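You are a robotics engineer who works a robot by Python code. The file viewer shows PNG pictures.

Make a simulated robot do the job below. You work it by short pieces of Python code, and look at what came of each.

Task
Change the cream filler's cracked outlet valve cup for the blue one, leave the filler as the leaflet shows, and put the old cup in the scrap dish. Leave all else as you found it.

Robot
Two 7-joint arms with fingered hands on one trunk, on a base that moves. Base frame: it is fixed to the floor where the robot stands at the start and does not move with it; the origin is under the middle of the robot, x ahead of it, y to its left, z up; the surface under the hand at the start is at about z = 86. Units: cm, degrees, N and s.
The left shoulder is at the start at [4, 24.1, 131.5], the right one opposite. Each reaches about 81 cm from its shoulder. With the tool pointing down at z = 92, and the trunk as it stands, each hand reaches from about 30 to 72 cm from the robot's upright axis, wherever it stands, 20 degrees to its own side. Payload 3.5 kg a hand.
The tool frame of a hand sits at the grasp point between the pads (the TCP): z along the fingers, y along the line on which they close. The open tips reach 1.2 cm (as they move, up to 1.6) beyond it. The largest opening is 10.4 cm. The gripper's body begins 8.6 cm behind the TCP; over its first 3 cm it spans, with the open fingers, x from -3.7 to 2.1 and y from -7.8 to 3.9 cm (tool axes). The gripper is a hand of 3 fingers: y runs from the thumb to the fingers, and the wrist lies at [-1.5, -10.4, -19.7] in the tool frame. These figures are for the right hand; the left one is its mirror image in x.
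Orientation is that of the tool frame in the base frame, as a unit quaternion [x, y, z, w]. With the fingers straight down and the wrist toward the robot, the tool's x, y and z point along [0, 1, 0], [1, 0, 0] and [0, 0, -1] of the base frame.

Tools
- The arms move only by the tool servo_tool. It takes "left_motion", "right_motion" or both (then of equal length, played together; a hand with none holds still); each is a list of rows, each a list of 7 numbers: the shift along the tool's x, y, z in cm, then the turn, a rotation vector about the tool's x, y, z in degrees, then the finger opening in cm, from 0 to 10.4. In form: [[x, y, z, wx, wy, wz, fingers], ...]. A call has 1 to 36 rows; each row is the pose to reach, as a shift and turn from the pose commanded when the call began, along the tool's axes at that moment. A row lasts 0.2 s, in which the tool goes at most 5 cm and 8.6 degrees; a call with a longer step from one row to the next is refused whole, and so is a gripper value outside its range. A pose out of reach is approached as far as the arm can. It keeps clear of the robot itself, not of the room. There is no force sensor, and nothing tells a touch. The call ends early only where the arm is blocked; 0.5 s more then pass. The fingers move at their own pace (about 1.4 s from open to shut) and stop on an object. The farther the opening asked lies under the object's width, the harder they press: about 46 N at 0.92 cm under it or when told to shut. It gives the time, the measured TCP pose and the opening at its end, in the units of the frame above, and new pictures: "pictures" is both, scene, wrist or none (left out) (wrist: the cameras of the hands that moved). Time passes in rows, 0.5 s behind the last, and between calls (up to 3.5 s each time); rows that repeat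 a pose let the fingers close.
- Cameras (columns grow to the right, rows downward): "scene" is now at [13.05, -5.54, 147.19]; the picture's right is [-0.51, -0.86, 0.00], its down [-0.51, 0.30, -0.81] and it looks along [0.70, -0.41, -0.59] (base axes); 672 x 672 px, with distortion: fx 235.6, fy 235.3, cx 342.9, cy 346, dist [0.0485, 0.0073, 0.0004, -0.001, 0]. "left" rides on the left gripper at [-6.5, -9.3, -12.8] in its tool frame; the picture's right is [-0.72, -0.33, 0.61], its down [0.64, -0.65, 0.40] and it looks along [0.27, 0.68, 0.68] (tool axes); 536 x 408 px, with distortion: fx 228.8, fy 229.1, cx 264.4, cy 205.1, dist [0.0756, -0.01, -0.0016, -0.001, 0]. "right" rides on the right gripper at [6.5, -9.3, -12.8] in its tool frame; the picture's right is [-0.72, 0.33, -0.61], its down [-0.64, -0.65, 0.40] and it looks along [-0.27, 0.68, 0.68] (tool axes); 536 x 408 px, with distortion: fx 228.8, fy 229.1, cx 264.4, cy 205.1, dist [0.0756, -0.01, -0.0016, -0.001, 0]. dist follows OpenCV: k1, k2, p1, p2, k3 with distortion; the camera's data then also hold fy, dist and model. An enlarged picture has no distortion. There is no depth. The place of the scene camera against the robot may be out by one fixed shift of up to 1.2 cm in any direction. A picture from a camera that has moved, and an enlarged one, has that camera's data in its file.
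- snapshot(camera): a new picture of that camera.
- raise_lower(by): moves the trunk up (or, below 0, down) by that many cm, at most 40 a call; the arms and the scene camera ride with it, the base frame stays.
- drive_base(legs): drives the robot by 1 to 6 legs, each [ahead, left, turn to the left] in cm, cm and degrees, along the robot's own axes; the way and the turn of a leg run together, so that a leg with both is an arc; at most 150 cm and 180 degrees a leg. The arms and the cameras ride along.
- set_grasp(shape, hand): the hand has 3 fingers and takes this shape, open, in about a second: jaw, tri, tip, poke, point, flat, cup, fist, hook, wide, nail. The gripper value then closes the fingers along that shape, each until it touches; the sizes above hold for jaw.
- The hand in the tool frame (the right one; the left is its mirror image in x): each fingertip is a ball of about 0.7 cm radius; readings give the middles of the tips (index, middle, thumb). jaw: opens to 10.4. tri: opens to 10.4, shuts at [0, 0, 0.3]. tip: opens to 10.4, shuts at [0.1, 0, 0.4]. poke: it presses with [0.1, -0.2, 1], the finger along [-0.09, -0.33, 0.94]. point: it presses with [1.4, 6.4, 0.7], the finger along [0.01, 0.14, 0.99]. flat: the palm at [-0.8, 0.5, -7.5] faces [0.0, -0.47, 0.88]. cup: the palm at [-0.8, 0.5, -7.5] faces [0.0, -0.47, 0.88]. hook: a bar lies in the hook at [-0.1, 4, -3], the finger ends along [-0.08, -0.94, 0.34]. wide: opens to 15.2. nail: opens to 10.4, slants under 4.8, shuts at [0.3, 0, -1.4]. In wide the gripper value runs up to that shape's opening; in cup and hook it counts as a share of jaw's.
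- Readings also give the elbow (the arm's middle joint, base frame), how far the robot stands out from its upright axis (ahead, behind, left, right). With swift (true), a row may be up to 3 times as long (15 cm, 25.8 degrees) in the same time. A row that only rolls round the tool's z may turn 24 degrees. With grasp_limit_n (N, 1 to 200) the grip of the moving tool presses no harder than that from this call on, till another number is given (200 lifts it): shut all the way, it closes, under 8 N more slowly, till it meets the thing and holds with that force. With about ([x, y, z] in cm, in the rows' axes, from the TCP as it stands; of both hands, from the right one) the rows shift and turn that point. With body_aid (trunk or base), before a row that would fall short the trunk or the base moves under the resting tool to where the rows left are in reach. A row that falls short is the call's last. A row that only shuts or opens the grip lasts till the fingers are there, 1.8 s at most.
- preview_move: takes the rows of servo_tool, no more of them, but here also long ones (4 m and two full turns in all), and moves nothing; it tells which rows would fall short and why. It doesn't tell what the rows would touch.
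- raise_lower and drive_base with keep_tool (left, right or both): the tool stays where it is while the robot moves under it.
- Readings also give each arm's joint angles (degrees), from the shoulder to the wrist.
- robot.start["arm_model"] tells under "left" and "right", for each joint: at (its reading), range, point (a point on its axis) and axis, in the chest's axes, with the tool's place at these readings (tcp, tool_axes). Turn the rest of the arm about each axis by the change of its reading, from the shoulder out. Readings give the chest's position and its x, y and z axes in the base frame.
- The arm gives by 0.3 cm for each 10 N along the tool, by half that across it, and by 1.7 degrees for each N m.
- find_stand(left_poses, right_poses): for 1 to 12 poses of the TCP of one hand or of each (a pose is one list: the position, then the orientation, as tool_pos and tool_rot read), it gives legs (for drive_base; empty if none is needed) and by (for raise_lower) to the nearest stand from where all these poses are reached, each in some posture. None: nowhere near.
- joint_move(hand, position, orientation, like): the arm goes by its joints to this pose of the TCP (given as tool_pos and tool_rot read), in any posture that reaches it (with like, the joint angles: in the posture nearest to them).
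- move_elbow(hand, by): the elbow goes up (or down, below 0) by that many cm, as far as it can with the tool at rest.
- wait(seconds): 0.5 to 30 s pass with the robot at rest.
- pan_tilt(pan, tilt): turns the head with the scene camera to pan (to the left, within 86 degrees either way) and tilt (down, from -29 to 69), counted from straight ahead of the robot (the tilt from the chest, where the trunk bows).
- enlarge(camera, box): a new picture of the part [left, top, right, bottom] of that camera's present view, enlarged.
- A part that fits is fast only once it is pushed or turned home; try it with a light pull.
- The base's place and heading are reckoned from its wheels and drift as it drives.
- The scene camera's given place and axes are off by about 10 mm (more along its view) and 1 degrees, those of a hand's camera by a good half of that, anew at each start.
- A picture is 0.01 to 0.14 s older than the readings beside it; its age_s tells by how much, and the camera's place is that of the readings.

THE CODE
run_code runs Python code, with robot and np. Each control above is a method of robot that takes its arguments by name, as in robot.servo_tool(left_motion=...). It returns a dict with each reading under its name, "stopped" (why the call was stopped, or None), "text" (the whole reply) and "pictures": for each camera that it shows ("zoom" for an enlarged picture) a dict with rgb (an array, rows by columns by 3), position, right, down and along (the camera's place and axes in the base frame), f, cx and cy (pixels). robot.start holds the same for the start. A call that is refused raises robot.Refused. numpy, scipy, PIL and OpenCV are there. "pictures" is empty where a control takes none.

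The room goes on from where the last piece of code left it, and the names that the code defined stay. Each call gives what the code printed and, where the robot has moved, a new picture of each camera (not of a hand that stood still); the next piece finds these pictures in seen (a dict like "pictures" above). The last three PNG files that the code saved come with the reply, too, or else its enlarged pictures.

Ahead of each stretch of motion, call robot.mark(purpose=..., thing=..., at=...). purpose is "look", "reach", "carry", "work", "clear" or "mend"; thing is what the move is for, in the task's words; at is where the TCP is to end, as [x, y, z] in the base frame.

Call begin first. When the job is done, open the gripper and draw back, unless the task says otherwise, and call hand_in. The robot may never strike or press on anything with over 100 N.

Request:
begin()

```text
The code runs in /workdir/runs/start0.
time_s: 0.0
left_tool_pos: [40.64, 4.49, 104.97]
left_tool_rot: [0.708, 0.707, -0.001, 0.0]
left_opening: 10.36
left_shape: jaw
left_fingertips: [[-0.62, 5.75, 0.27], [1.12, 5.87, 0.36], [0.02, -5.88, 0.17]]
left_joint angles: [21.7, -7.9, -34.8, 123.6, -18.0, -111.4, 25.1]
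left_elbow: [15.75, 18.37, 104.14]
right_tool_pos: [47.05, -31.93, 112.22]
right_tool_rot: [0.706, 0.708, -0.001, 0.001]
right_opening: 10.36
right_shape: jaw
right_fingertips: [[0.57, 5.77, 0.28], [-1.1, 5.95, 0.42], [0.09, -5.87, 0.17]]
right_joint angles: [36.7, 48.9, -14.5, 120.6, 45.9, -96.9, 31.9]
right_elbow: [17.66, -46.11, 116.32]
trunk travel left (down, up): [-41.0, 34.4]
robot x, y, heading: [-0.11, -0.03, -0.2]
stands out: [54.6, 24.0, 30.0, 54.1]
chest position: [2.06, 0.02, 131.57]
chest axes: [[0.9984, 0.0, -0.0563], [0.0, 1.0, 0.0], [0.0563, 0.0, 0.9984]]
head pan, tilt: [-30.4, 36.0]
at 0 s; pictures: scene, right, left
```

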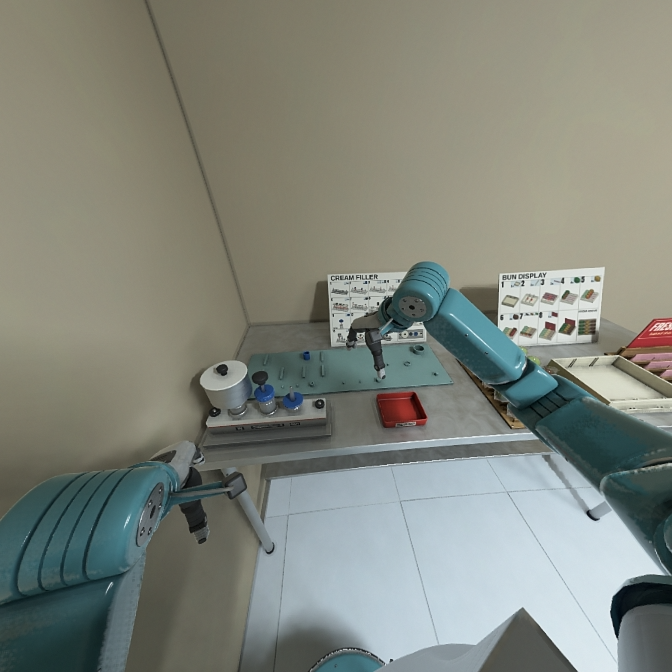

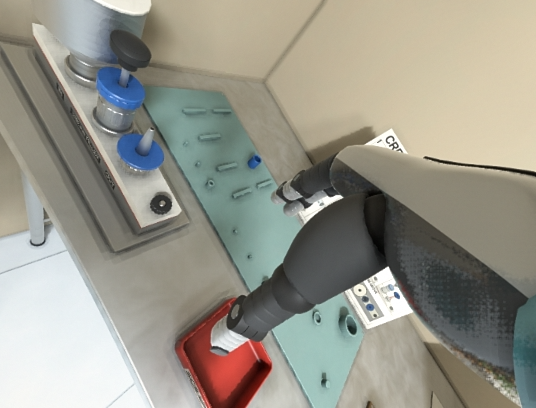

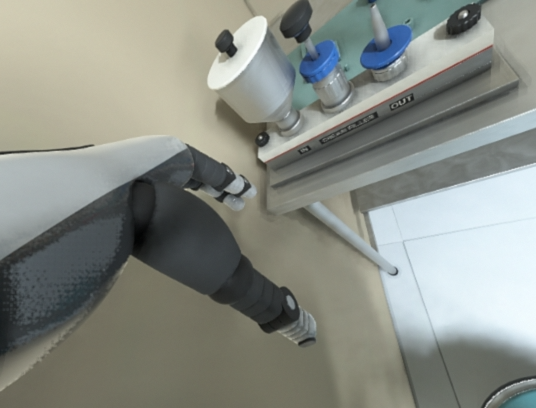

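```python
print(robot.start.keys())
for k,v in robot.start['pictures'].items():
    print(k,{a:(b if a!='rgb' else b.shape) for a,b in v.items()})
print(robot.start['arm_model'])
r=robot.enlarge(camera='scene',box=[320,262,440,358])
r=robot.enlarge(camera='scene',box=[190,340,350,460])
r=robot.enlarge(camera='scene',box=[240,320,470,440])
```

```text
dict_keys(['stopped', 'text', 'time_s', 'left_tool_pos', 'left_tool_rot', 'left_opening', 'left_shape', 'left_fingertips', 'left_joint angles', 'left_elbow', 'right_tool_pos', 'right_tool_rot', 'right_opening', 'right_shape', 'right_fingertips', 'right_joint angles', 'right_elbow', 'trunk travel left (down, up)', 'robot x, y, heading', 'stands out', 'chest position', 'chest axes', 'head pan, tilt', 'pictures', 'arm_model'])
scene {'position': array([ 13.05,  -5.54, 147.19]), 'right': array([-0.5062, -0.8624,  0.    ]), 'down': array([-0.5071,  0.2976, -0.8089]), 'along': array([ 0.6976, -0.4095, -0.5879]), 'f': 235.6, 'cx': 342.9, 'cy': 346.0, 'fy': 235.3, 'dist': array([ 0.0485,  0.0073,  0.0004, -0.001 ,  0.    ]), 'model': 'radial', 'age_s': 0.046, 'rgb': (672, 672, 3)}
right {'position': array([ 37.82, -25.33, 125.2 ]), 'right': array([ 0.3273, -0.7176,  0.6147]), 'down': array([-0.6528, -0.6421, -0.402 ]), 'along': array([ 0.6832, -0.2698, -0.6786]), 'f': 228.8, 'cx': 264.4, 'cy': 205.1, 'fy': 229.1, 'dist': array([ 0.0756, -0.01  , -0.0016, -0.001 ,  0.    ]), 'model': 'radial', 'age_s': 0.054, 'rgb': (408, 536, 3)}
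left {'position': array([ 31.41,  -1.94, 117.84]), 'right': array([-0.3259, -0.7193, -0.6135]), 'down': array([-0.6539,  0.6402, -0.4033]), 'along': array([ 0.6828,  0.2697, -0.679 ]), 'f': 228.8, 'cx': 264.4, 'cy': 205.1, 'fy': 229.1, 'dist': array([ 0.0756, -0.01  , -0.0016, -0.001 ,  0.    ]), 'model': 'radial', 'age_s': 0.044, 'rgb': (408, 536, 3)}
{'left': {'at': [21.73, -7.9, -34.76, 123.58, -18.01, -111.37, 25.06], 'range': [[-66.0, 170.0], [-23.0, 147.0], [-147.0, 147.0], [2.0, 144.0], [-164.0, 164.0], [-115.0, 115.0], [-172.0, 172.0]], 'point': [[2.0, 17.35, 0.0], [2.0, 24.05, 0.0], [5.32, 22.81, -8.33], [15.17, 18.28, -26.67], [20.86, 13.54, -20.94], [28.6, 6.08, -5.36], [32.15, 6.08, -9.56]], 'axis': [[0.0, -1.0, 0.0], [0.9289, 0.0, 0.3702], [-0.3667, 0.1374, 0.9201], [-0.5714, -0.8137, -0.1062], [-0.4089, 0.3945, -0.8229], [-0.3235, -0.9058, -0.2736], [-0.6457, 0.0, 0.7636]], 'slides': [False, False, False, False, False, False, False], 'tcp': [40.13, 4.57, -24.47], 'tool_axes': [[0.0, 1.0, 0.0001], [0.9984, 0.0, 0.0561], [0.0561, 0.0001, -0.9984]]}, 'right': {'at': [36.66, 48.93, -14.54, 120.6, 45.88, -96.85, 31.93], 'range': [[-66.0, 170.0], [-23.0, 147.0], [-147.0, 147.0], [2.0, 144.0], [-164.0, 164.0], [-115.0, 115.0], [-172.0, 172.0]], 'point': [[2.0, -17.35, 0.0], [2.0, -24.05, 0.0], [5.55, -30.87, -4.77], [16.39, -46.32, -14.67], [23.7, -43.26, -9.69], [34.41, -33.3, 2.33], [37.97, -33.3, -1.87]], 'axis': [[0.0, -1.0, 0.0], [-0.8022, 0.0, -0.5971], [0.3923, -0.7539, -0.527], [-0.2343, -0.6359, 0.7353], [0.566, 0.5257, 0.635], [0.4043, -0.8483, 0.342], [0.6458, 0.0, -0.7635]], 'slides': [False, False, False, False, False, False, False], 'tcp': [45.95, -31.8, -16.78], 'tool_axes': [[-0.0006, 1.0, -0.0006], [0.9984, 0.0006, 0.0563], [0.0563, -0.0005, -0.9984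]]}}
at 0 s; pictures: 002_zoom.png, 003_zoom.png, 004_zoom.png
```

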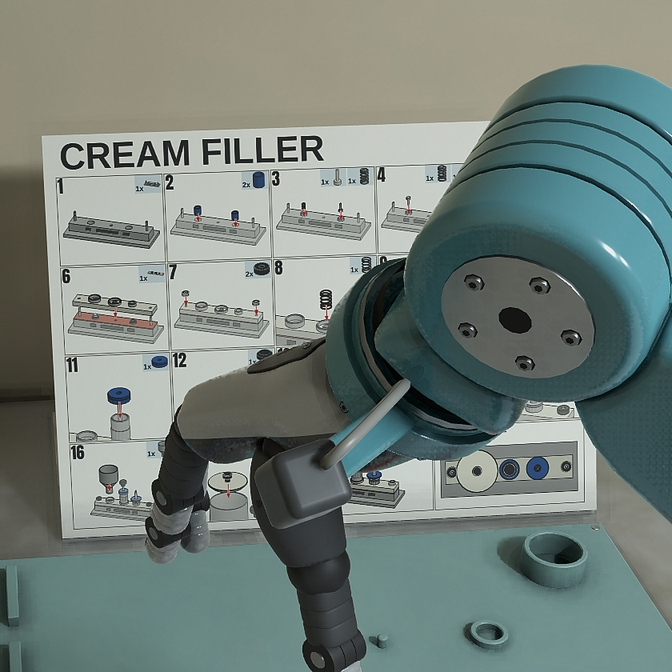

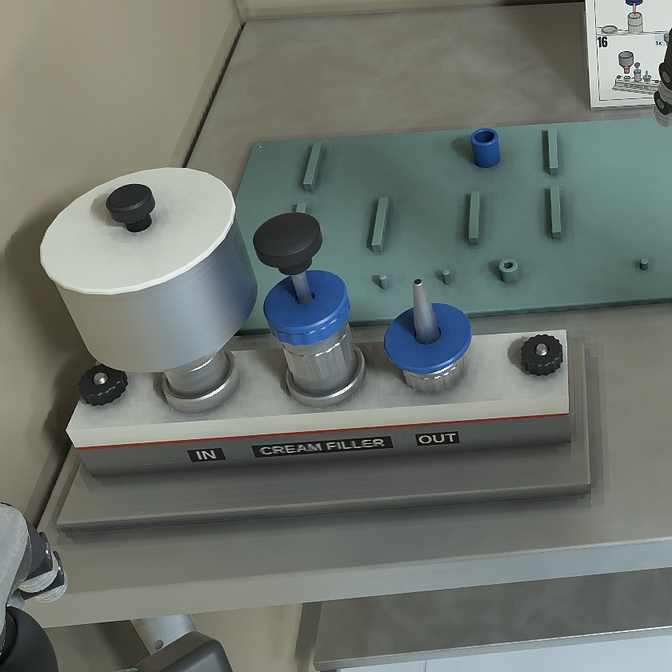

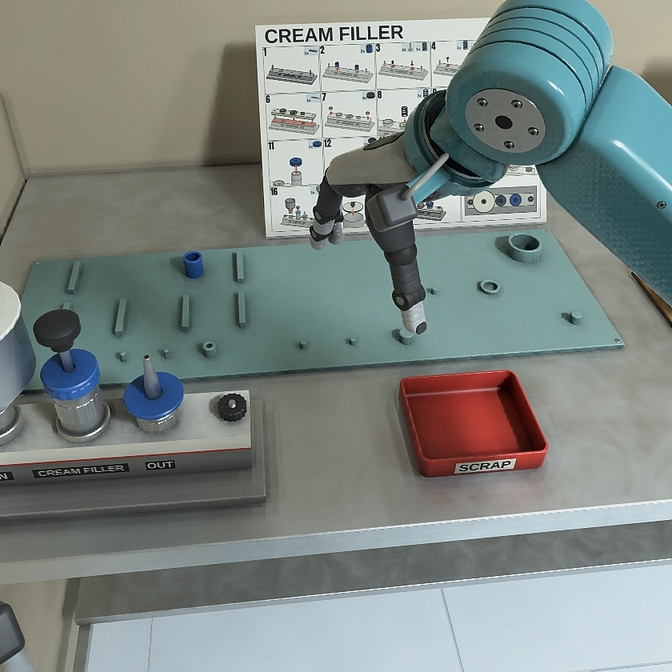

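```python
import cv2, os, json
from PIL import Image
from scipy.spatial.transform import Rotation as Rot
np.set_printoptions(precision=2,suppress=True,linewidth=160)
def Kof(c):
    return np.array([[c['f'],0,c['cx']],[0,c.get('fy',c['f']),c['cy']],[0,0,1.]])
def dist_of(c):
    d=c.get('dist',None)
    return np.zeros(5) if d is None else np.array(d,float)
def camR(c): return np.stack([c['right'],c['down'],c['along']],1)
def ray(c,uv):
    p=cv2.undistortPointsIter(np.array([[uv]],float),Kof(c),dist_of(c),None,None,(3,100,1e-9))[0,0]
    d=camR(c)@np.array([p[0],p[1],1.]); return np.array(c['position'],float),d/np.linalg.norm(d)
def onz(c,uv,z):
    o,d=ray(c,uv); return o+d*(z-o[2])/d[2]
def proj(c,P):
    P=np.atleast_2d(np.array(P,float)); q=(P-c['position'])@camR(c)
    uv,_=cv2.projectPoints(q,np.zeros(3),np.zeros(3),Kof(c),dist_of(c)); return uv[:,0].squeeze()
def tri(obs):
    A=np.zeros((3,3));b=np.zeros(3);rs=[]
    for c,uv in obs:
        o,d=ray(c,uv);M=np.eye(3)-np.outer(d,d);A+=M;b+=M@o;rs.append((o,M))
    P=np.linalg.solve(A,b); return P,[round(float(np.linalg.norm(M@(P-o))),2) for o,M in rs]
S0=robot.start['pictures']
s=S0['scene']
for n,uv in dict(tbl_fl=(196,462),tbl_f2=(530,432),tbl_bl=(250,324),tbl_b=(500,316),mat_bl=(251,353),mat_br=(428,342),mat_fr=(453,383),leaf_l=(331,347),leaf_r=(427,343),dish=(402,410),cup=(306,358),base_fl=(203,446),base_fr=(332,436)).items():
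    print(n,onz(s,uv,86))
print(r['pictures'].keys(), {a:(b if a!='rgb' else b.shape) for a,b in r['pictures']['zoom'].items()})
print(os.listdir('.'))
Image.fromarray(S0['right']['rgb']).resize((1340,1020),Image.LANCZOS).save('a.png')
Image.fromarray(S0['left']['rgb']).resize((1340,1020),Image.LANCZOS).save('b.png')
```

```text
tbl_fl [60.87 10.33 86.  ]
tbl_f2 [ 22.23 -73.25  86.  ]
tbl_bl [125.49 -17.49  86.  ]
tbl_b [  67.14 -132.5    86.  ]
mat_bl [100.92 -12.26  86.  ]
mat_br [ 68.93 -82.74  86.  ]
mat_fr [ 46.04 -70.88  86.  ]
leaf_l [ 87.66 -43.28  86.  ]
leaf_r [ 68.59 -81.77  86.  ]
dish [ 46.   -46.83  86.  ]
cup [ 86.09 -30.78  86.  ]
base_fl [64.82  8.48 86.  ]
base_fr [ 49.17 -23.12  86.  ]
dict_keys(['zoom']) {'position': array([ 13.05,  -5.54, 147.19]), 'right': array([-0.51, -0.86,  0.  ]), 'down': array([-0.51,  0.3 , -0.81]), 'along': array([ 0.7 , -0.41, -0.59]), 'f': 697.0, 'cx': 300.9, 'cy': 236.3, 'age_s': 0.046, 'rgb': (672, 672, 3)}
['now.json', '.link', '.new', '.mark', '.shown', 'printed.txt', 'pics']
at 0 s; pictures: a.png, b.png
```

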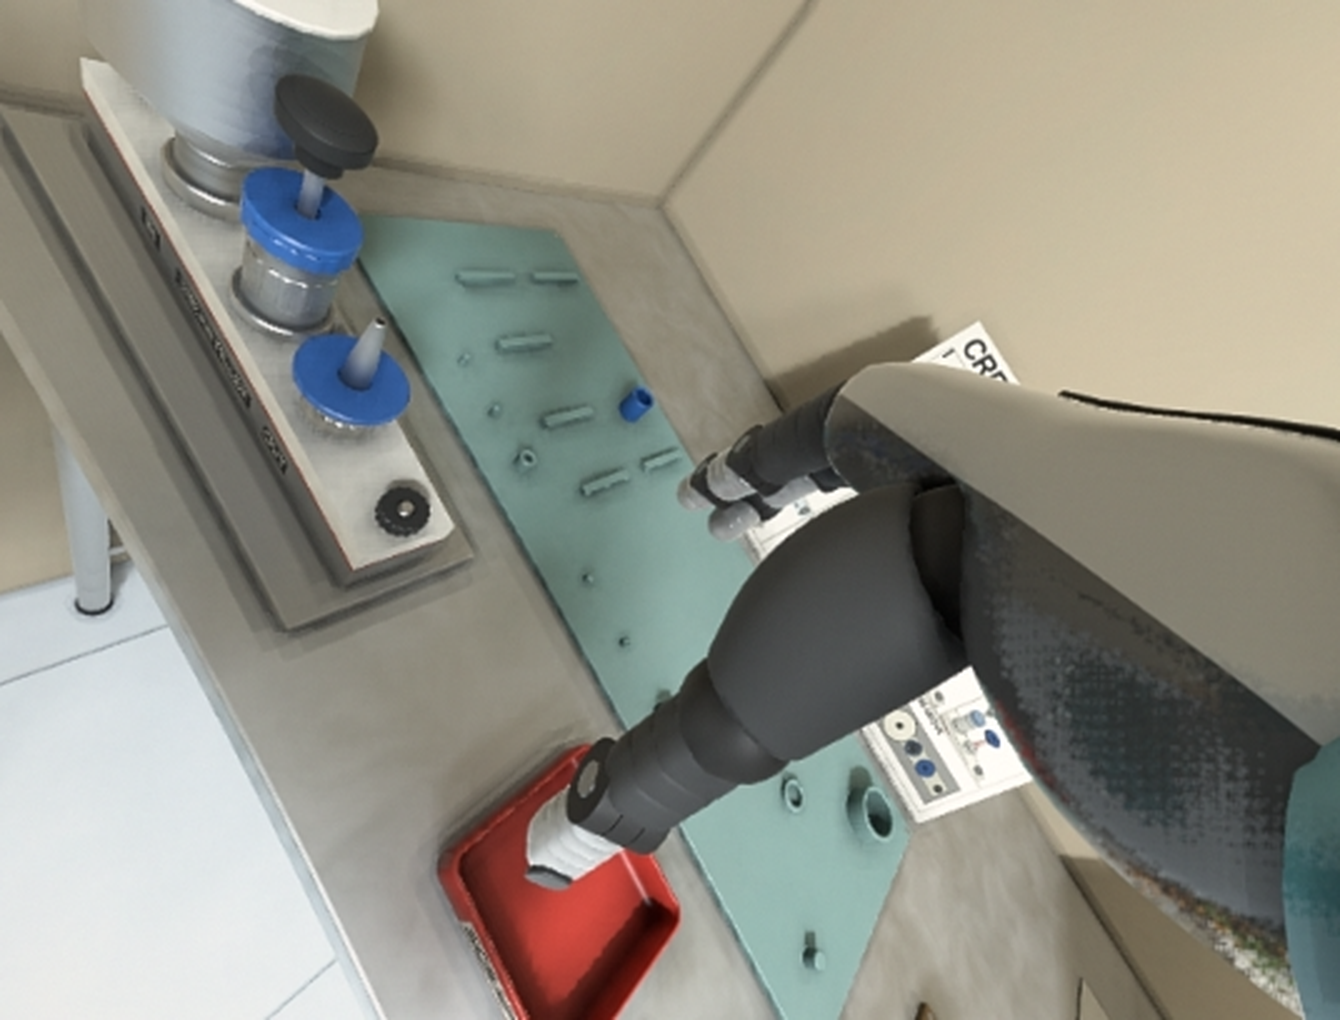

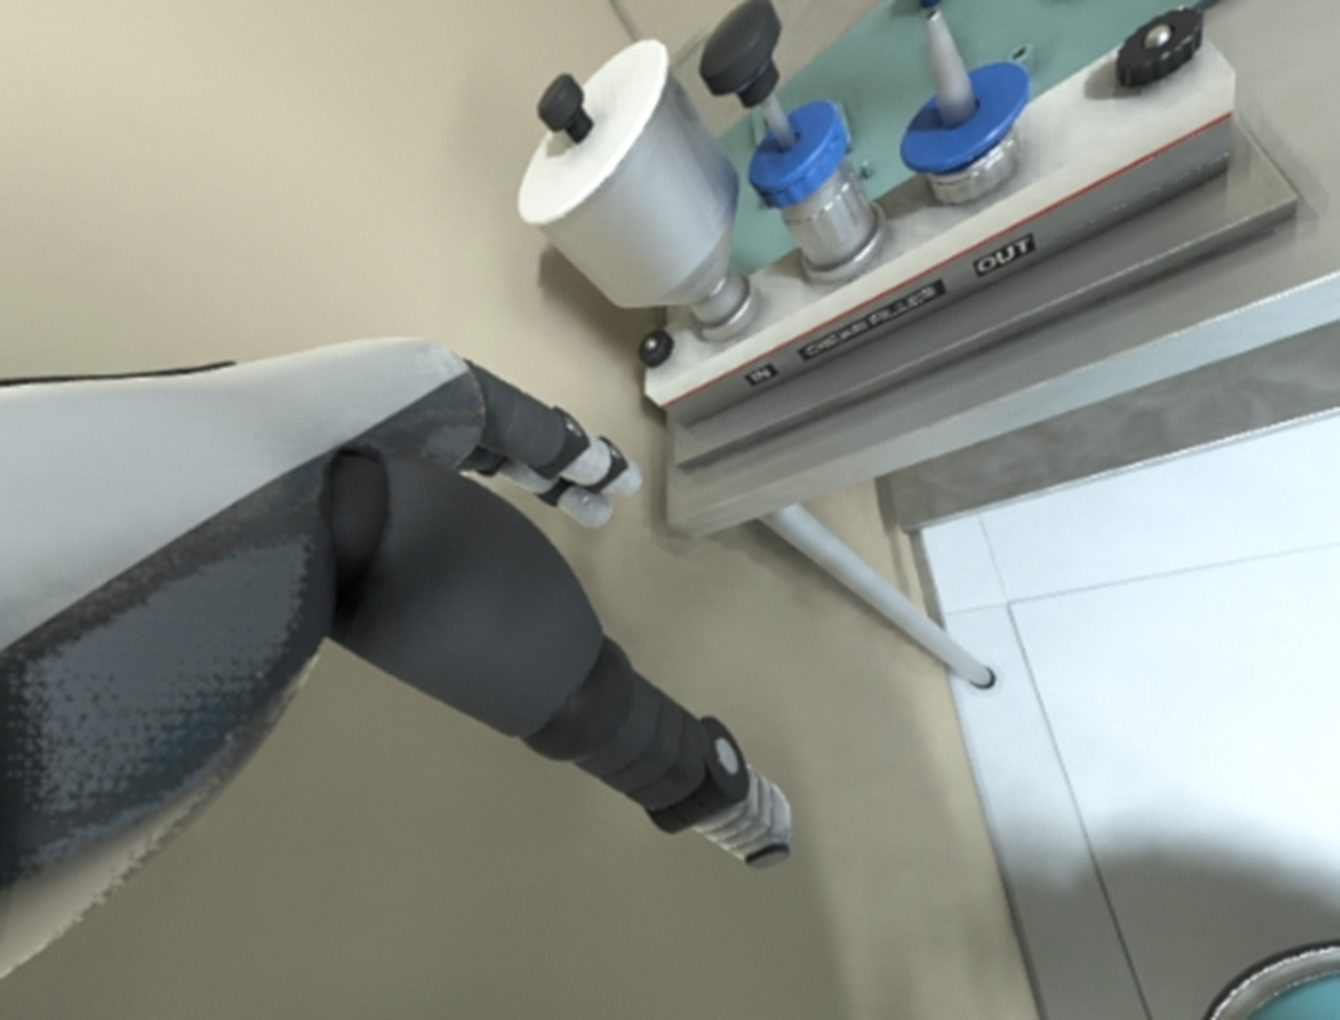

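```python
Z3=None
z=robot.enlarge(camera='scene',box=[190,340,350,460])['pictures']['zoom']
def fixz(z,par):
    z=dict(z)
    for k in ('position','right','down','along'): z[k]=par[k]
    return z
z=fixz(z,s)
R0,L0=S0['right'],S0['left']
def k25(p): return ((p[0]+.5)/2.5-.5,(p[1]+.5)/2.5-.5)
th=np.radians(-24.8)
U=np.array([np.cos(th),np.sin(th),0]);V=np.array([-np.sin(th),np.cos(th),0])
def T(P): P=np.array(P); return np.array([P@U,P@V,P[2]])
pts=dict(nutR=[(z,(541,349)),(R0,k25((404,509))),(L0,k25((1158,36)))],
 nozz=[(z,(417,282)),(R0,k25((381,322))),(L0,k25((932,14)))],
 nutL=[(z,(100,378)),(L0,k25((650,348)))],
 lidknob=[(z,(129,198)),(L0,k25((556,95)))],
 plunger=[(z,(287,234)),(R0,k25((330,110))),(L0,k25((735,40)))],
 plateFR=[(z,(569,413)),(R0,k25((354,569))),(L0,k25((1231,115)))],
 baseFR=[(z,(590,484)),(R0,k25((286,628))),(L0,k25((1297,201)))],
 cup=[(z,(485,134)),(R0,k25((643,397)))],
 ring=[(z,(509,264)),(R0,k25((528,457))),(L0,k25((1020,52)))],
 matBL=[(z,(253,142)),(R0,k25((560,233)))],
 tblBL=[(z,(244,23)),(R0,k25((661,207)))],
)
for n,o in pts.items():
    P,e=tri(o); print(n,P,T(P),e)
```

```text
nutR [ 55.6  -23.15  94.57] [60.18  2.3  94.57] [0.62, 0.5, 0.53]
nozz [ 59.09 -16.76 101.21] [ 60.67   9.58 101.21] [0.72, 0.51, 0.56]
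nutL [65.42  2.37 96.52] [58.39 29.59 96.52] [0.41, 0.41]
lidknob [ 63.71  -2.92 110.21] [ 59.06  24.07 110.21] [0.43, 0.43]
plunger [ 62.44 -10.4  105.66] [ 61.04  16.75 105.66] [0.72, 0.42, 0.53]
plateFR [ 52.66 -23.46  90.99] [57.64  0.79 90.99] [0.6, 0.34, 0.49]
baseFR [ 49.23 -23.06  87.74] [54.36 -0.28 87.74] [0.61, 0.26, 0.52]
cup [ 91.28 -33.07  84.4 ] [96.73  8.27 84.4 ] [0.16, 0.16]
ring [ 69.32 -26.67  88.9 ] [74.11  4.87 88.9 ] [0.65, 0.59, 0.51]
matBL [108.46 -12.99  80.29] [103.9   33.7   80.29] [0.28, 0.28]
tblBL [137.4  -18.46  78.91] [132.48  40.88  78.91] [0.74, 0.74]
at 0 s; pictures: 005_zoom.png
```

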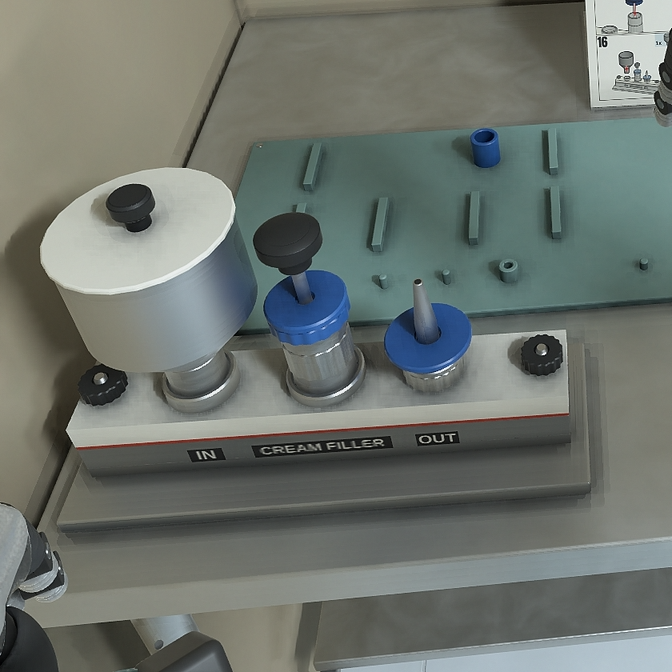

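```python
tgt=19*U-4*V
dth=np.radians(-24.6)
d=tgt[:2]-np.array([-0.11,-0.03])
a=np.radians(-0.2)+dth/2
loc=np.array([[np.cos(a),np.sin(a)],[-np.sin(a),np.cos(a)]])@d/np.sinc(dth/2/np.pi)
print(tgt,loc)
robot.mark(purpose='look',thing='leaflet and cream filler',at=list(map(float,tgt+47*U-32*V+np.array([0,0,112]))))
r=robot.drive_base(legs=[[float(loc[0]),float(loc[1]),-24.6]])
print(r['text'])
S1=r['pictures']['scene']
r=robot.pan_tilt(pan=0,tilt=42)
print(r['text'])
S2=r['pictures']['scene']
```

```text
[ 15.57 -11.6    0.  ] [17.95 -7.96]
time_s: 2.2
left_tool_pos: [54.34, -23.89, 104.86]
left_tool_rot: [0.841, 0.541, 0.0, 0.0]
left_opening: 10.36
left_shape: jaw
left_fingertips: [[-0.62, 5.75, 0.27], [1.12, 5.87, 0.36], [0.02, -5.88, 0.17]]
left_joint angles: [21.7, -7.9, -34.8, 123.6, -18.0, -111.4, 25.1]
left_elbow: [37.36, -0.6, 104.3]
right_tool_pos: [44.92, -59.53, 112.31]
right_tool_rot: [0.84, 0.542, 0.0, 0.0]
right_opening: 10.36
right_shape: jaw
right_fingertips: [[0.57, 5.77, 0.28], [-1.1, 5.95, 0.42], [0.09, -5.87, 0.17]]
right_joint angles: [36.7, 48.9, -14.5, 120.6, 45.9, -96.9, 31.9]
right_elbow: [12.36, -60.71, 116.16]
trunk travel left (down, up): [-41.0, 34.4]
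robot x, y, heading: [15.18, -11.53, -24.5]
stands out: [54.5, 24.0, 30.0, 54.1]
chest position: [17.05, -11.93, 131.62]
chest axes: [[0.9088, -0.4134, -0.0559], [0.4141, 0.9102, -0.0002], [0.051, -0.023, 0.9984]]
head pan, tilt: [-30.4, 36.0]
time_s: 3.5
left_tool_pos: [54.39, -23.94, 104.85]
left_tool_rot: [0.841, 0.541, 0.0, 0.0]
left_opening: 10.36
left_shape: jaw
left_fingertips: [[-0.62, 5.75, 0.27], [1.12, 5.87, 0.36], [0.02, -5.88, 0.17]]
left_joint angles: [21.7, -7.9, -34.8, 123.6, -18.0, -111.4, 25.1]
left_elbow: [37.36, -0.6, 104.3]
right_tool_pos: [44.96, -59.58, 112.29]
right_tool_rot: [0.84, 0.542, 0.0, 0.0]
right_opening: 10.36
right_shape: jaw
right_fingertips: [[0.57, 5.77, 0.28], [-1.1, 5.95, 0.42], [0.09, -5.87, 0.17]]
right_joint angles: [36.7, 48.9, -14.5, 120.6, 45.9, -96.9, 31.9]
right_elbow: [12.36, -60.71, 116.16]
trunk travel left (down, up): [-41.0, 34.4]
robot x, y, heading: [15.2, -11.55, -24.5]
stands out: [54.6, 24.0, 30.0, 54.1]
chest position: [17.1, -11.98, 131.62]
chest axes: [[0.9087, -0.4136, -0.0563], [0.4142, 0.9102, 0.0], [0.0512, -0.0233, 0.9984]]
head pan, tilt: [-0.1, 42.1]
at 4 s; pictures: scene, right, left
```

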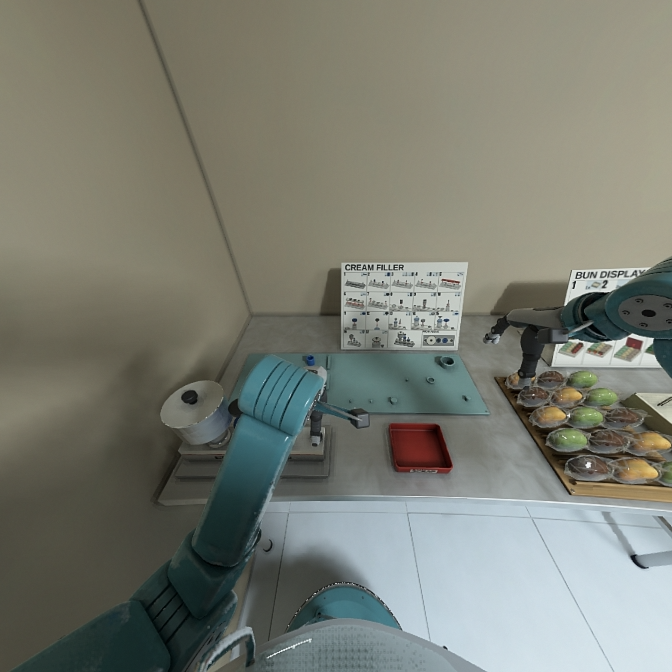

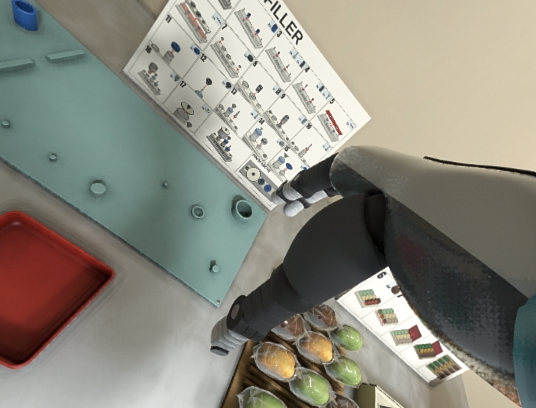

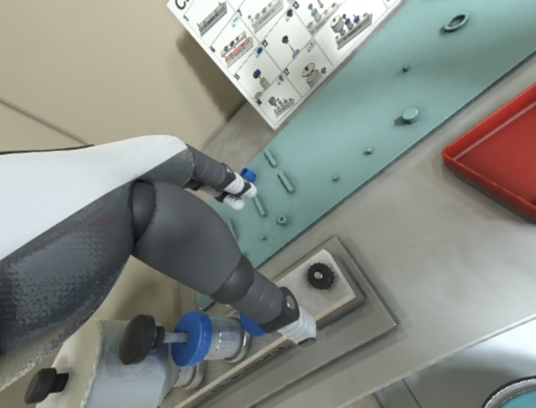

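```python
S2=seen['scene'];R2=seen['right'];L2=seen['left']
def zoom(cam,box,par=None,save=None,scale=1):
    z=robot.enlarge(camera=cam,box=[int(b) for b in box])['pictures']['zoom']
    if par is not None: z=fixz(z,par)
    if save:
        im=Image.fromarray(z['rgb'])
        if scale!=1: im=im.resize((int(im.width*scale),int(im.height*scale)),Image.LANCZOS)
        im.save(save)
    return z
za=zoom('scene',[338,258,406,326],S2,'a.png',1.6)
zb=zoom('scene',[400,258,470,328],S2,'b.png',1.6)
zc=zoom('scene',[338,290,404,356],S2,'c.png',1.6)
```

```text
at 4 s; pictures: a.png, b.png, c.png
```

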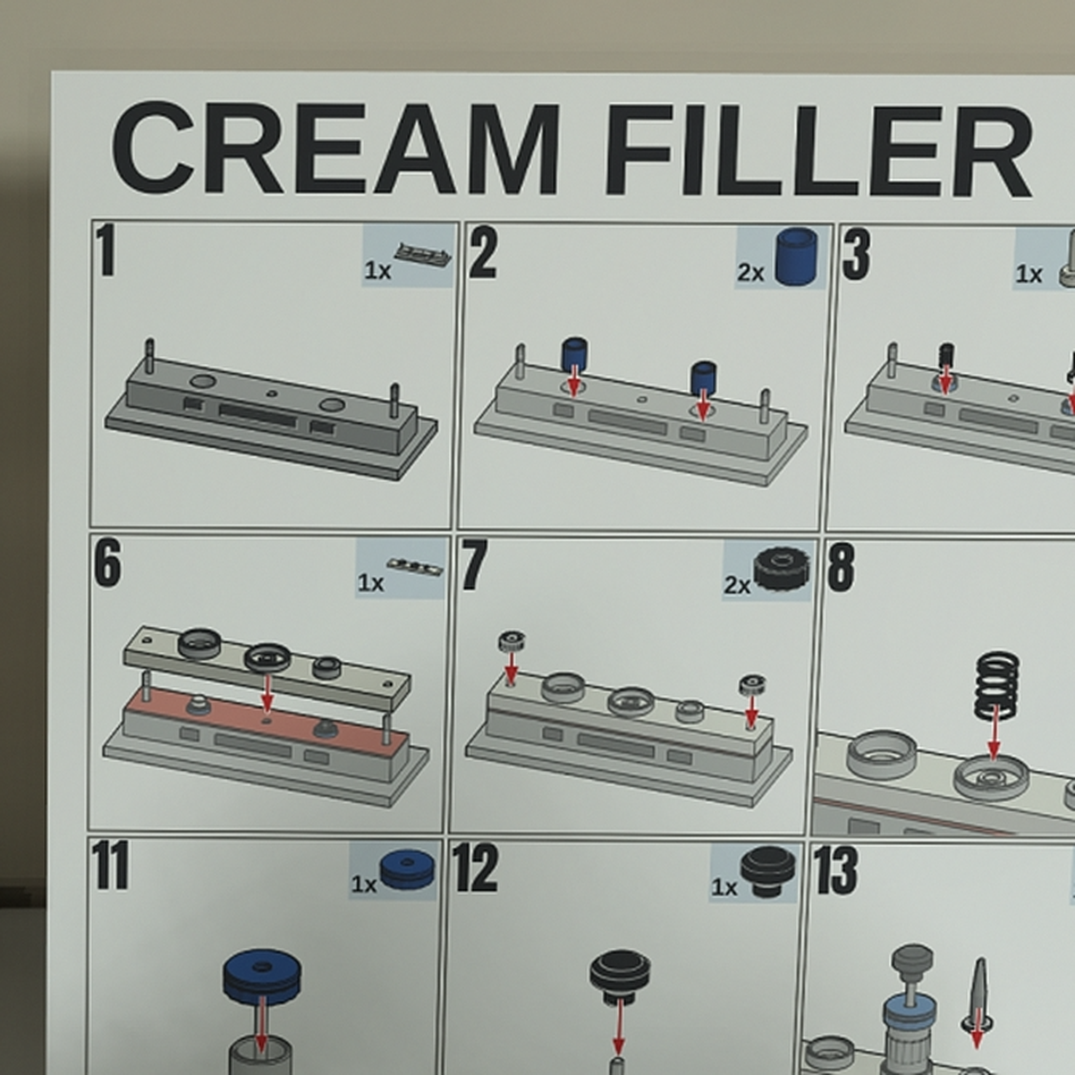

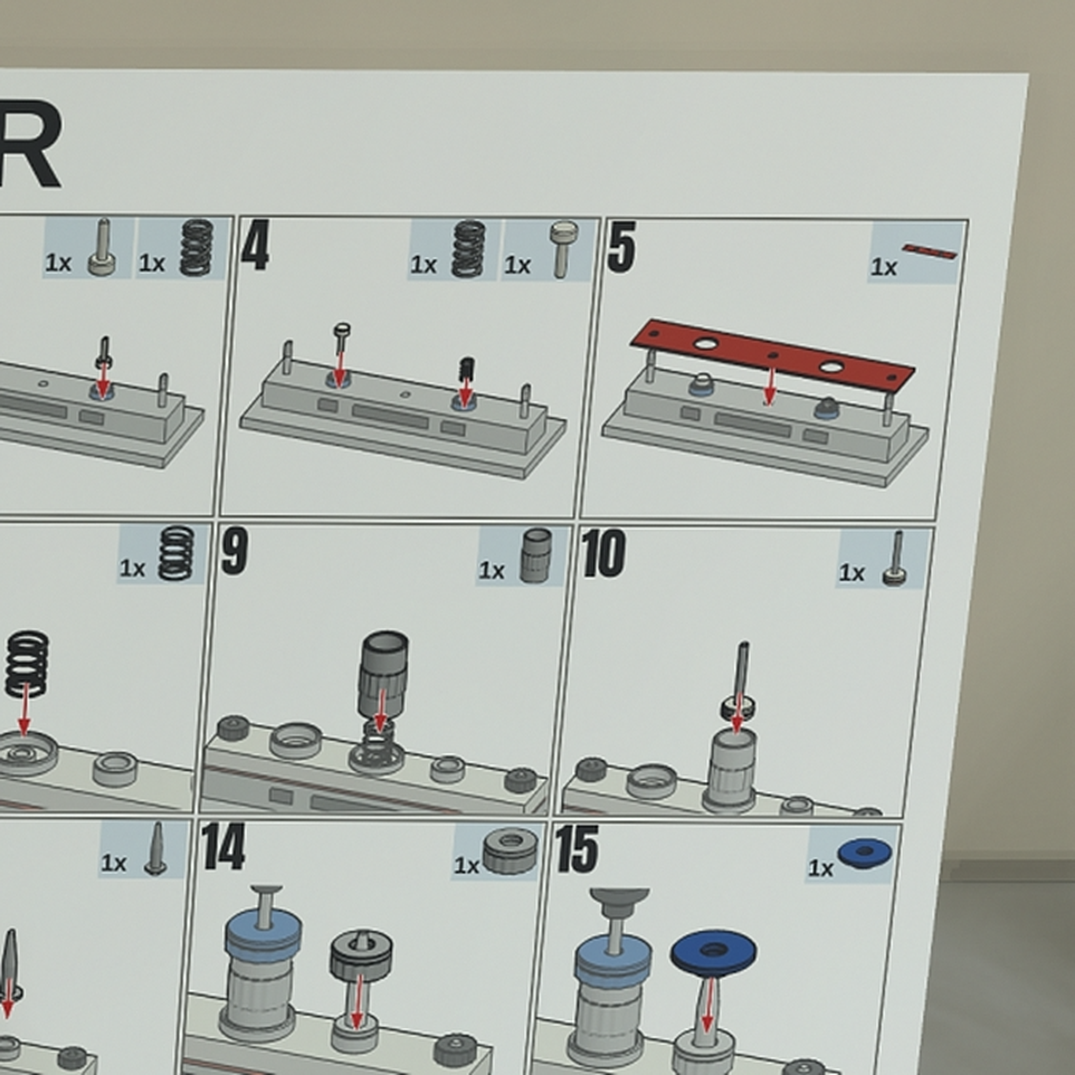

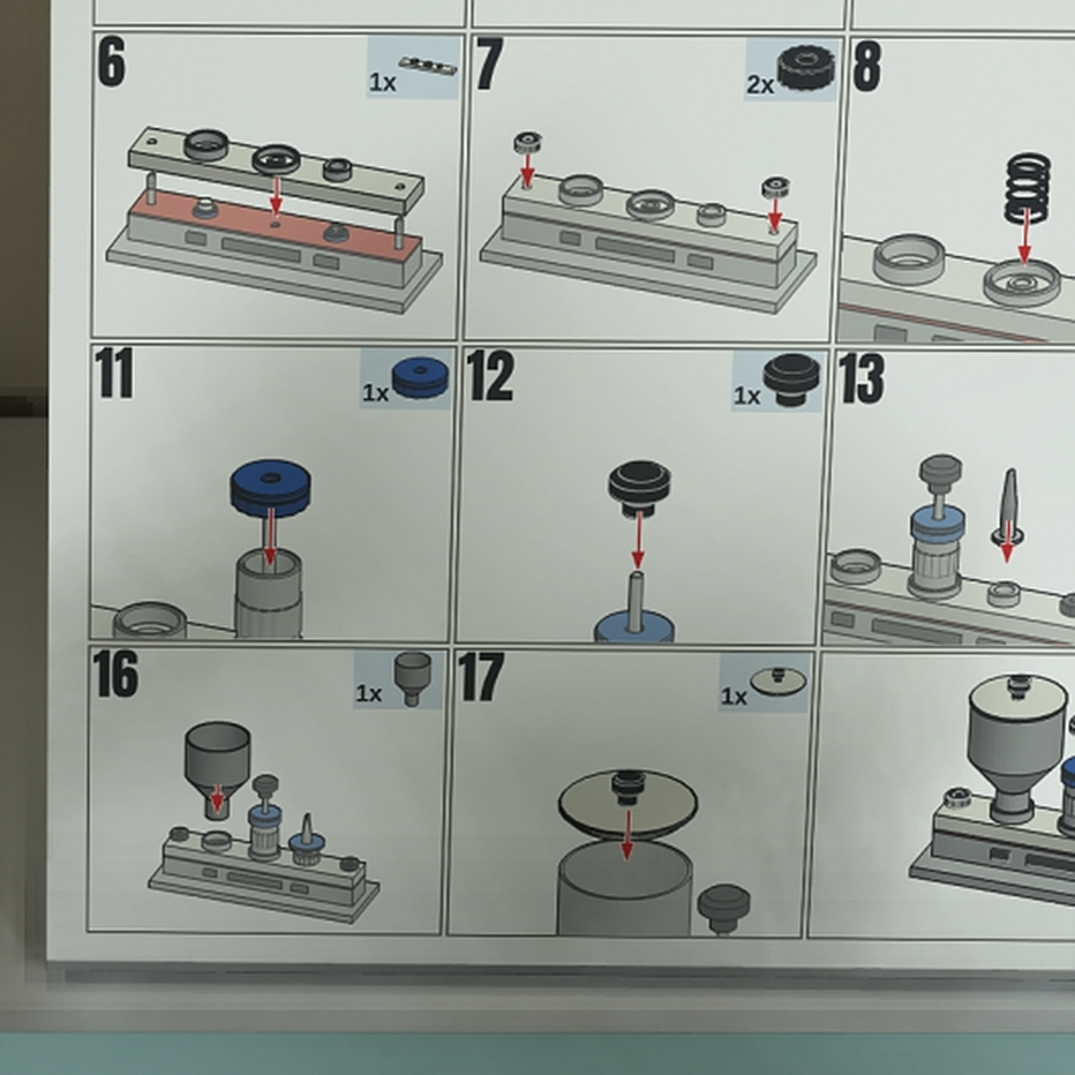

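```python
za=zoom('scene',[390,296,466,356],S2,'a.png',1.6)
zb=zoom('scene',[388,268,440,298],S2,'b.png',1.6)
zc=zoom('scene',[290,335,495,430],S2,'c.png',1.6)
```

```text
at 4 s; pictures: a.png, b.png, c.png
```

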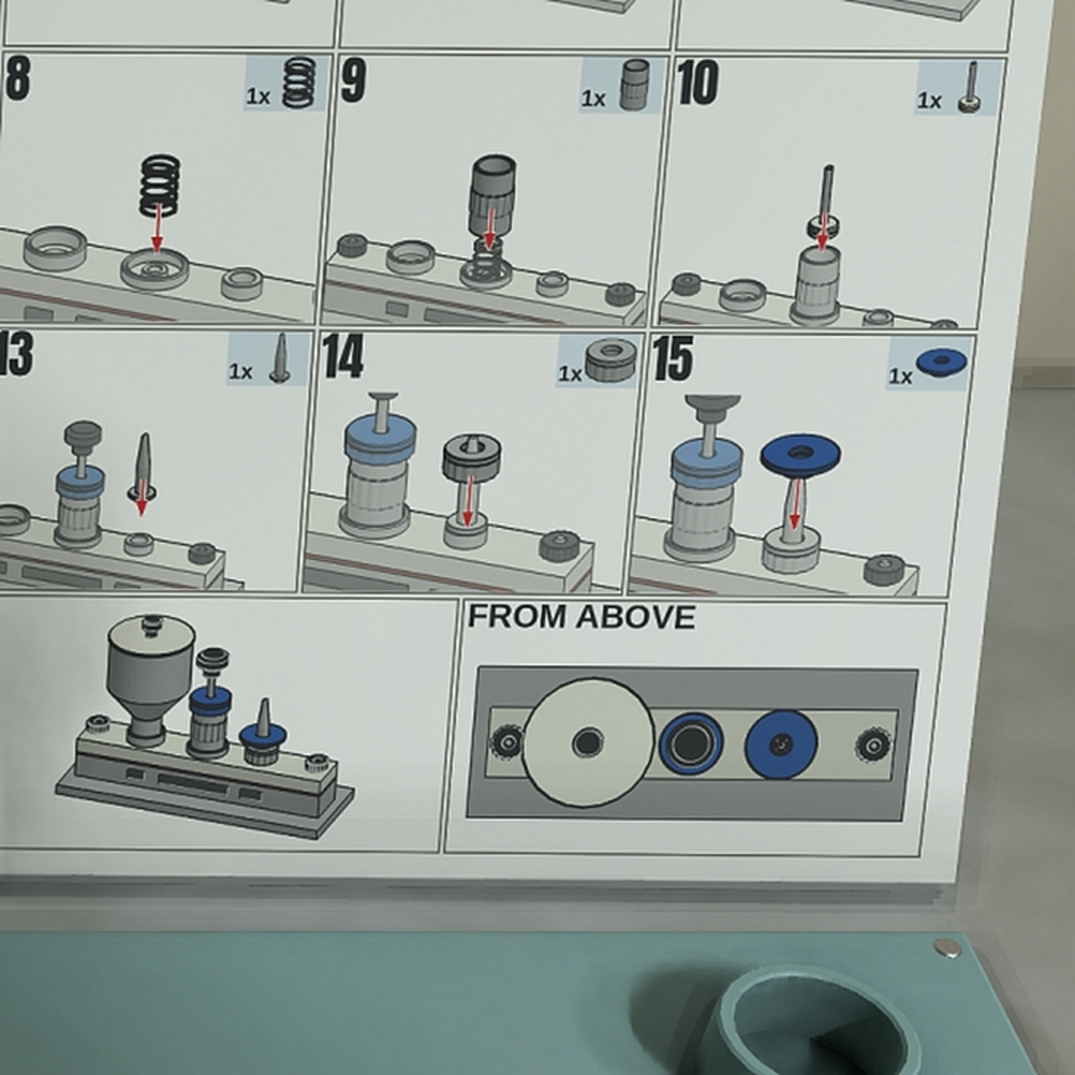

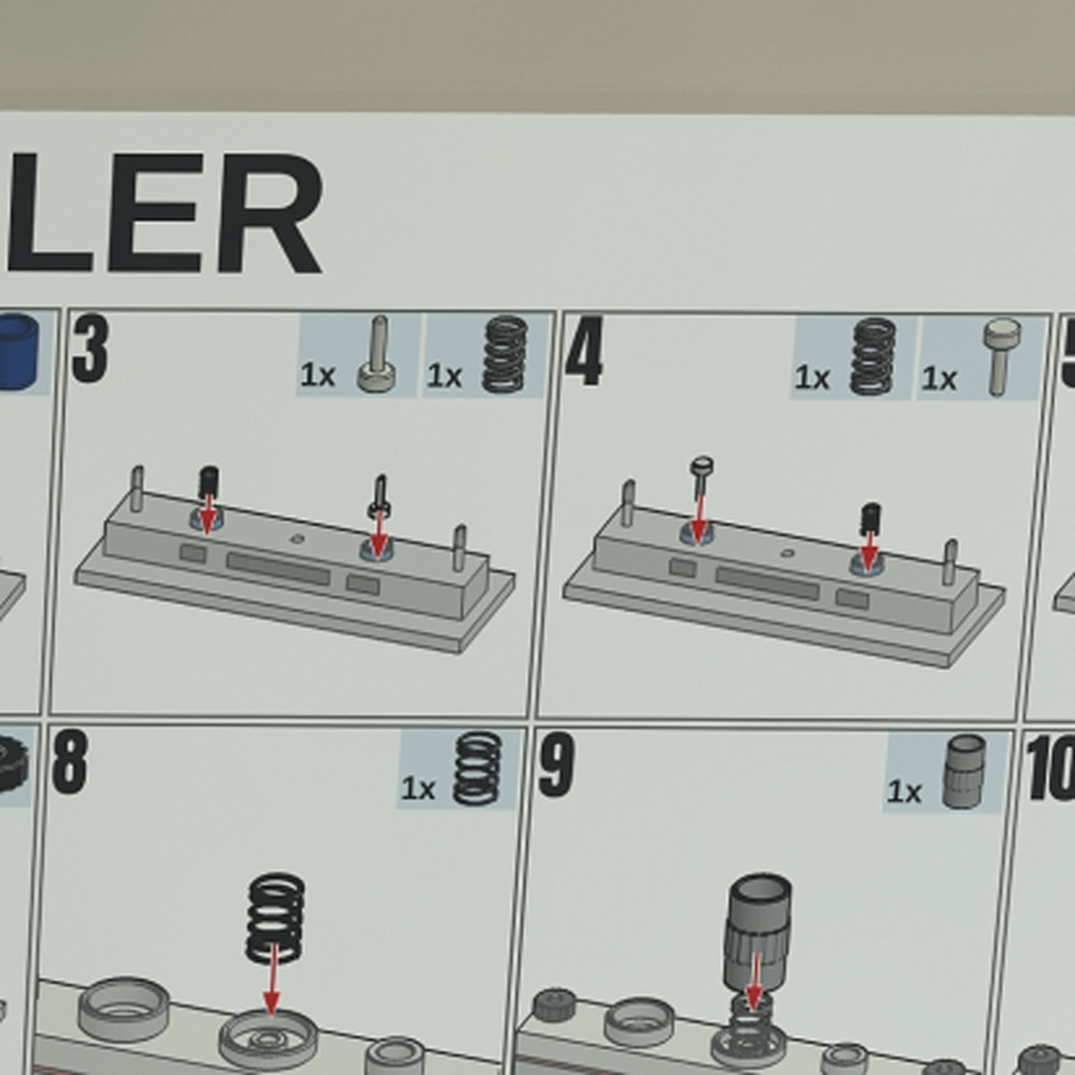

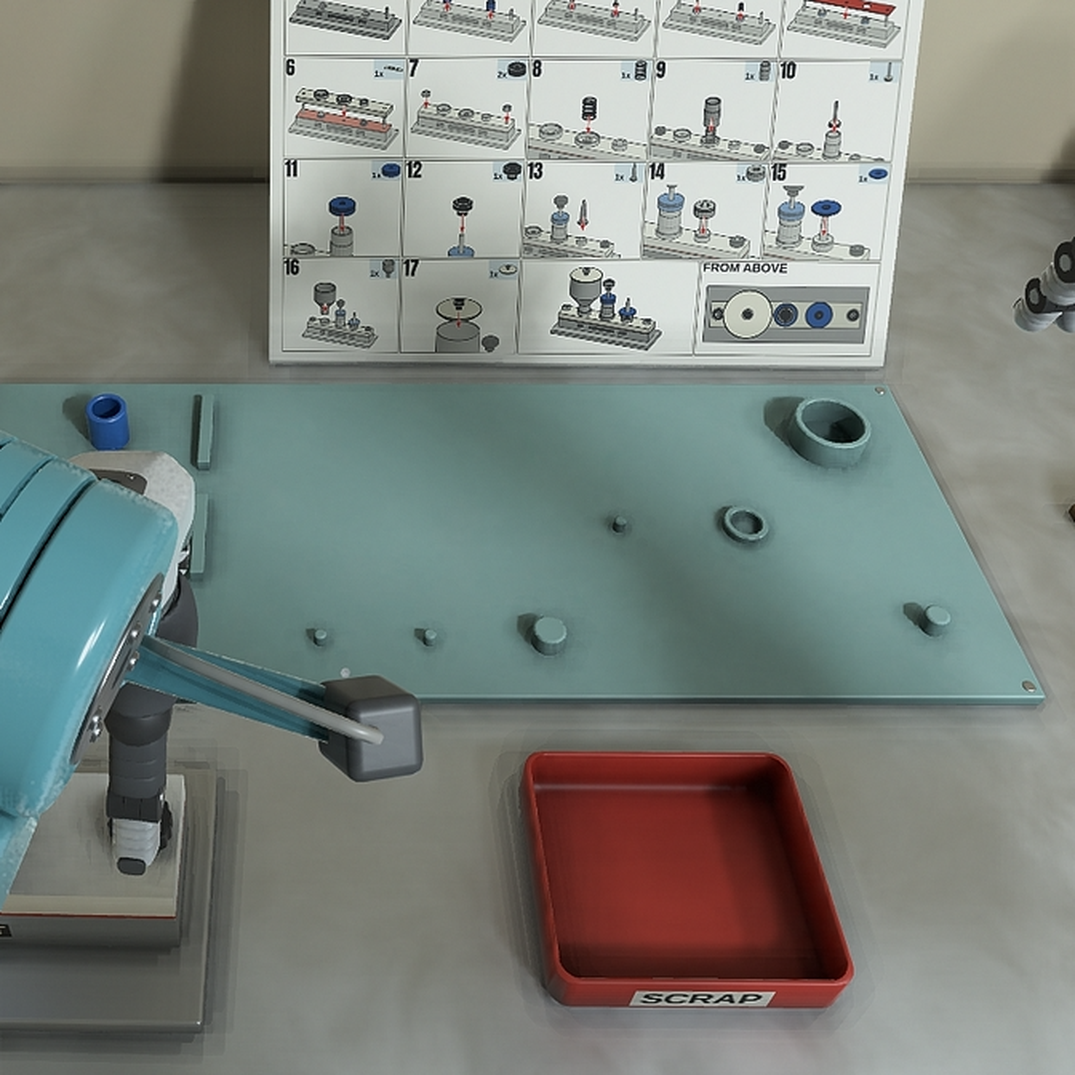

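```python
L2a=zoom('left',[250,210,410,370],L2,'a.png',2)
L2b=zoom('left',[10,250,250,408],L2,'b.png',2)
L2c=zoom('left',[190,120,350,280],L2,'c.png',2)
print({a:(b if a!='rgb' else b.shape) for a,b in L2a.items()})
print({a:(b if a!='rgb' else b.shape) for a,b in L2b.items()})
print({a:(b if a!='rgb' else b.shape) for a,b in L2.items()})
```

```text
{'position': array([ 43.28, -25.96, 117.72]), 'right': array([-0.59, -0.52, -0.61]), 'down': array([-0.33,  0.85, -0.4 ]), 'along': array([ 0.73, -0.04, -0.68]), 'f': 603.8, 'cx': 99.6, 'cy': -12.9, 'age_s': 0.035, 'rgb': (408, 536, 3)}
{'position': array([ 43.28, -25.96, 117.72]), 'right': array([-0.59, -0.52, -0.61]), 'down': array([-0.33,  0.85, -0.4 ]), 'along': array([ 0.73, -0.04, -0.68]), 'f': 549.3, 'cx': 568.6, 'cy': -58.9, 'age_s': 0.035, 'rgb': (408, 536, 3)}
{'position': array([ 43.28, -25.96, 117.72]), 'right': array([-0.59, -0.52, -0.61]), 'down': array([-0.33,  0.85, -0.4 ]), 'along': array([ 0.73, -0.04, -0.68]), 'f': 228.8, 'cx': 264.4, 'cy': 205.1, 'fy': 229.1, 'dist': array([ 0.08, -0.01, -0.  , -0.  ,  0.  ]), 'model': 'radial', 'age_s': 0.035, 'rgb': (408, 536, 3)}
at 4 s; pictures: a.png, b.png, c.png
```

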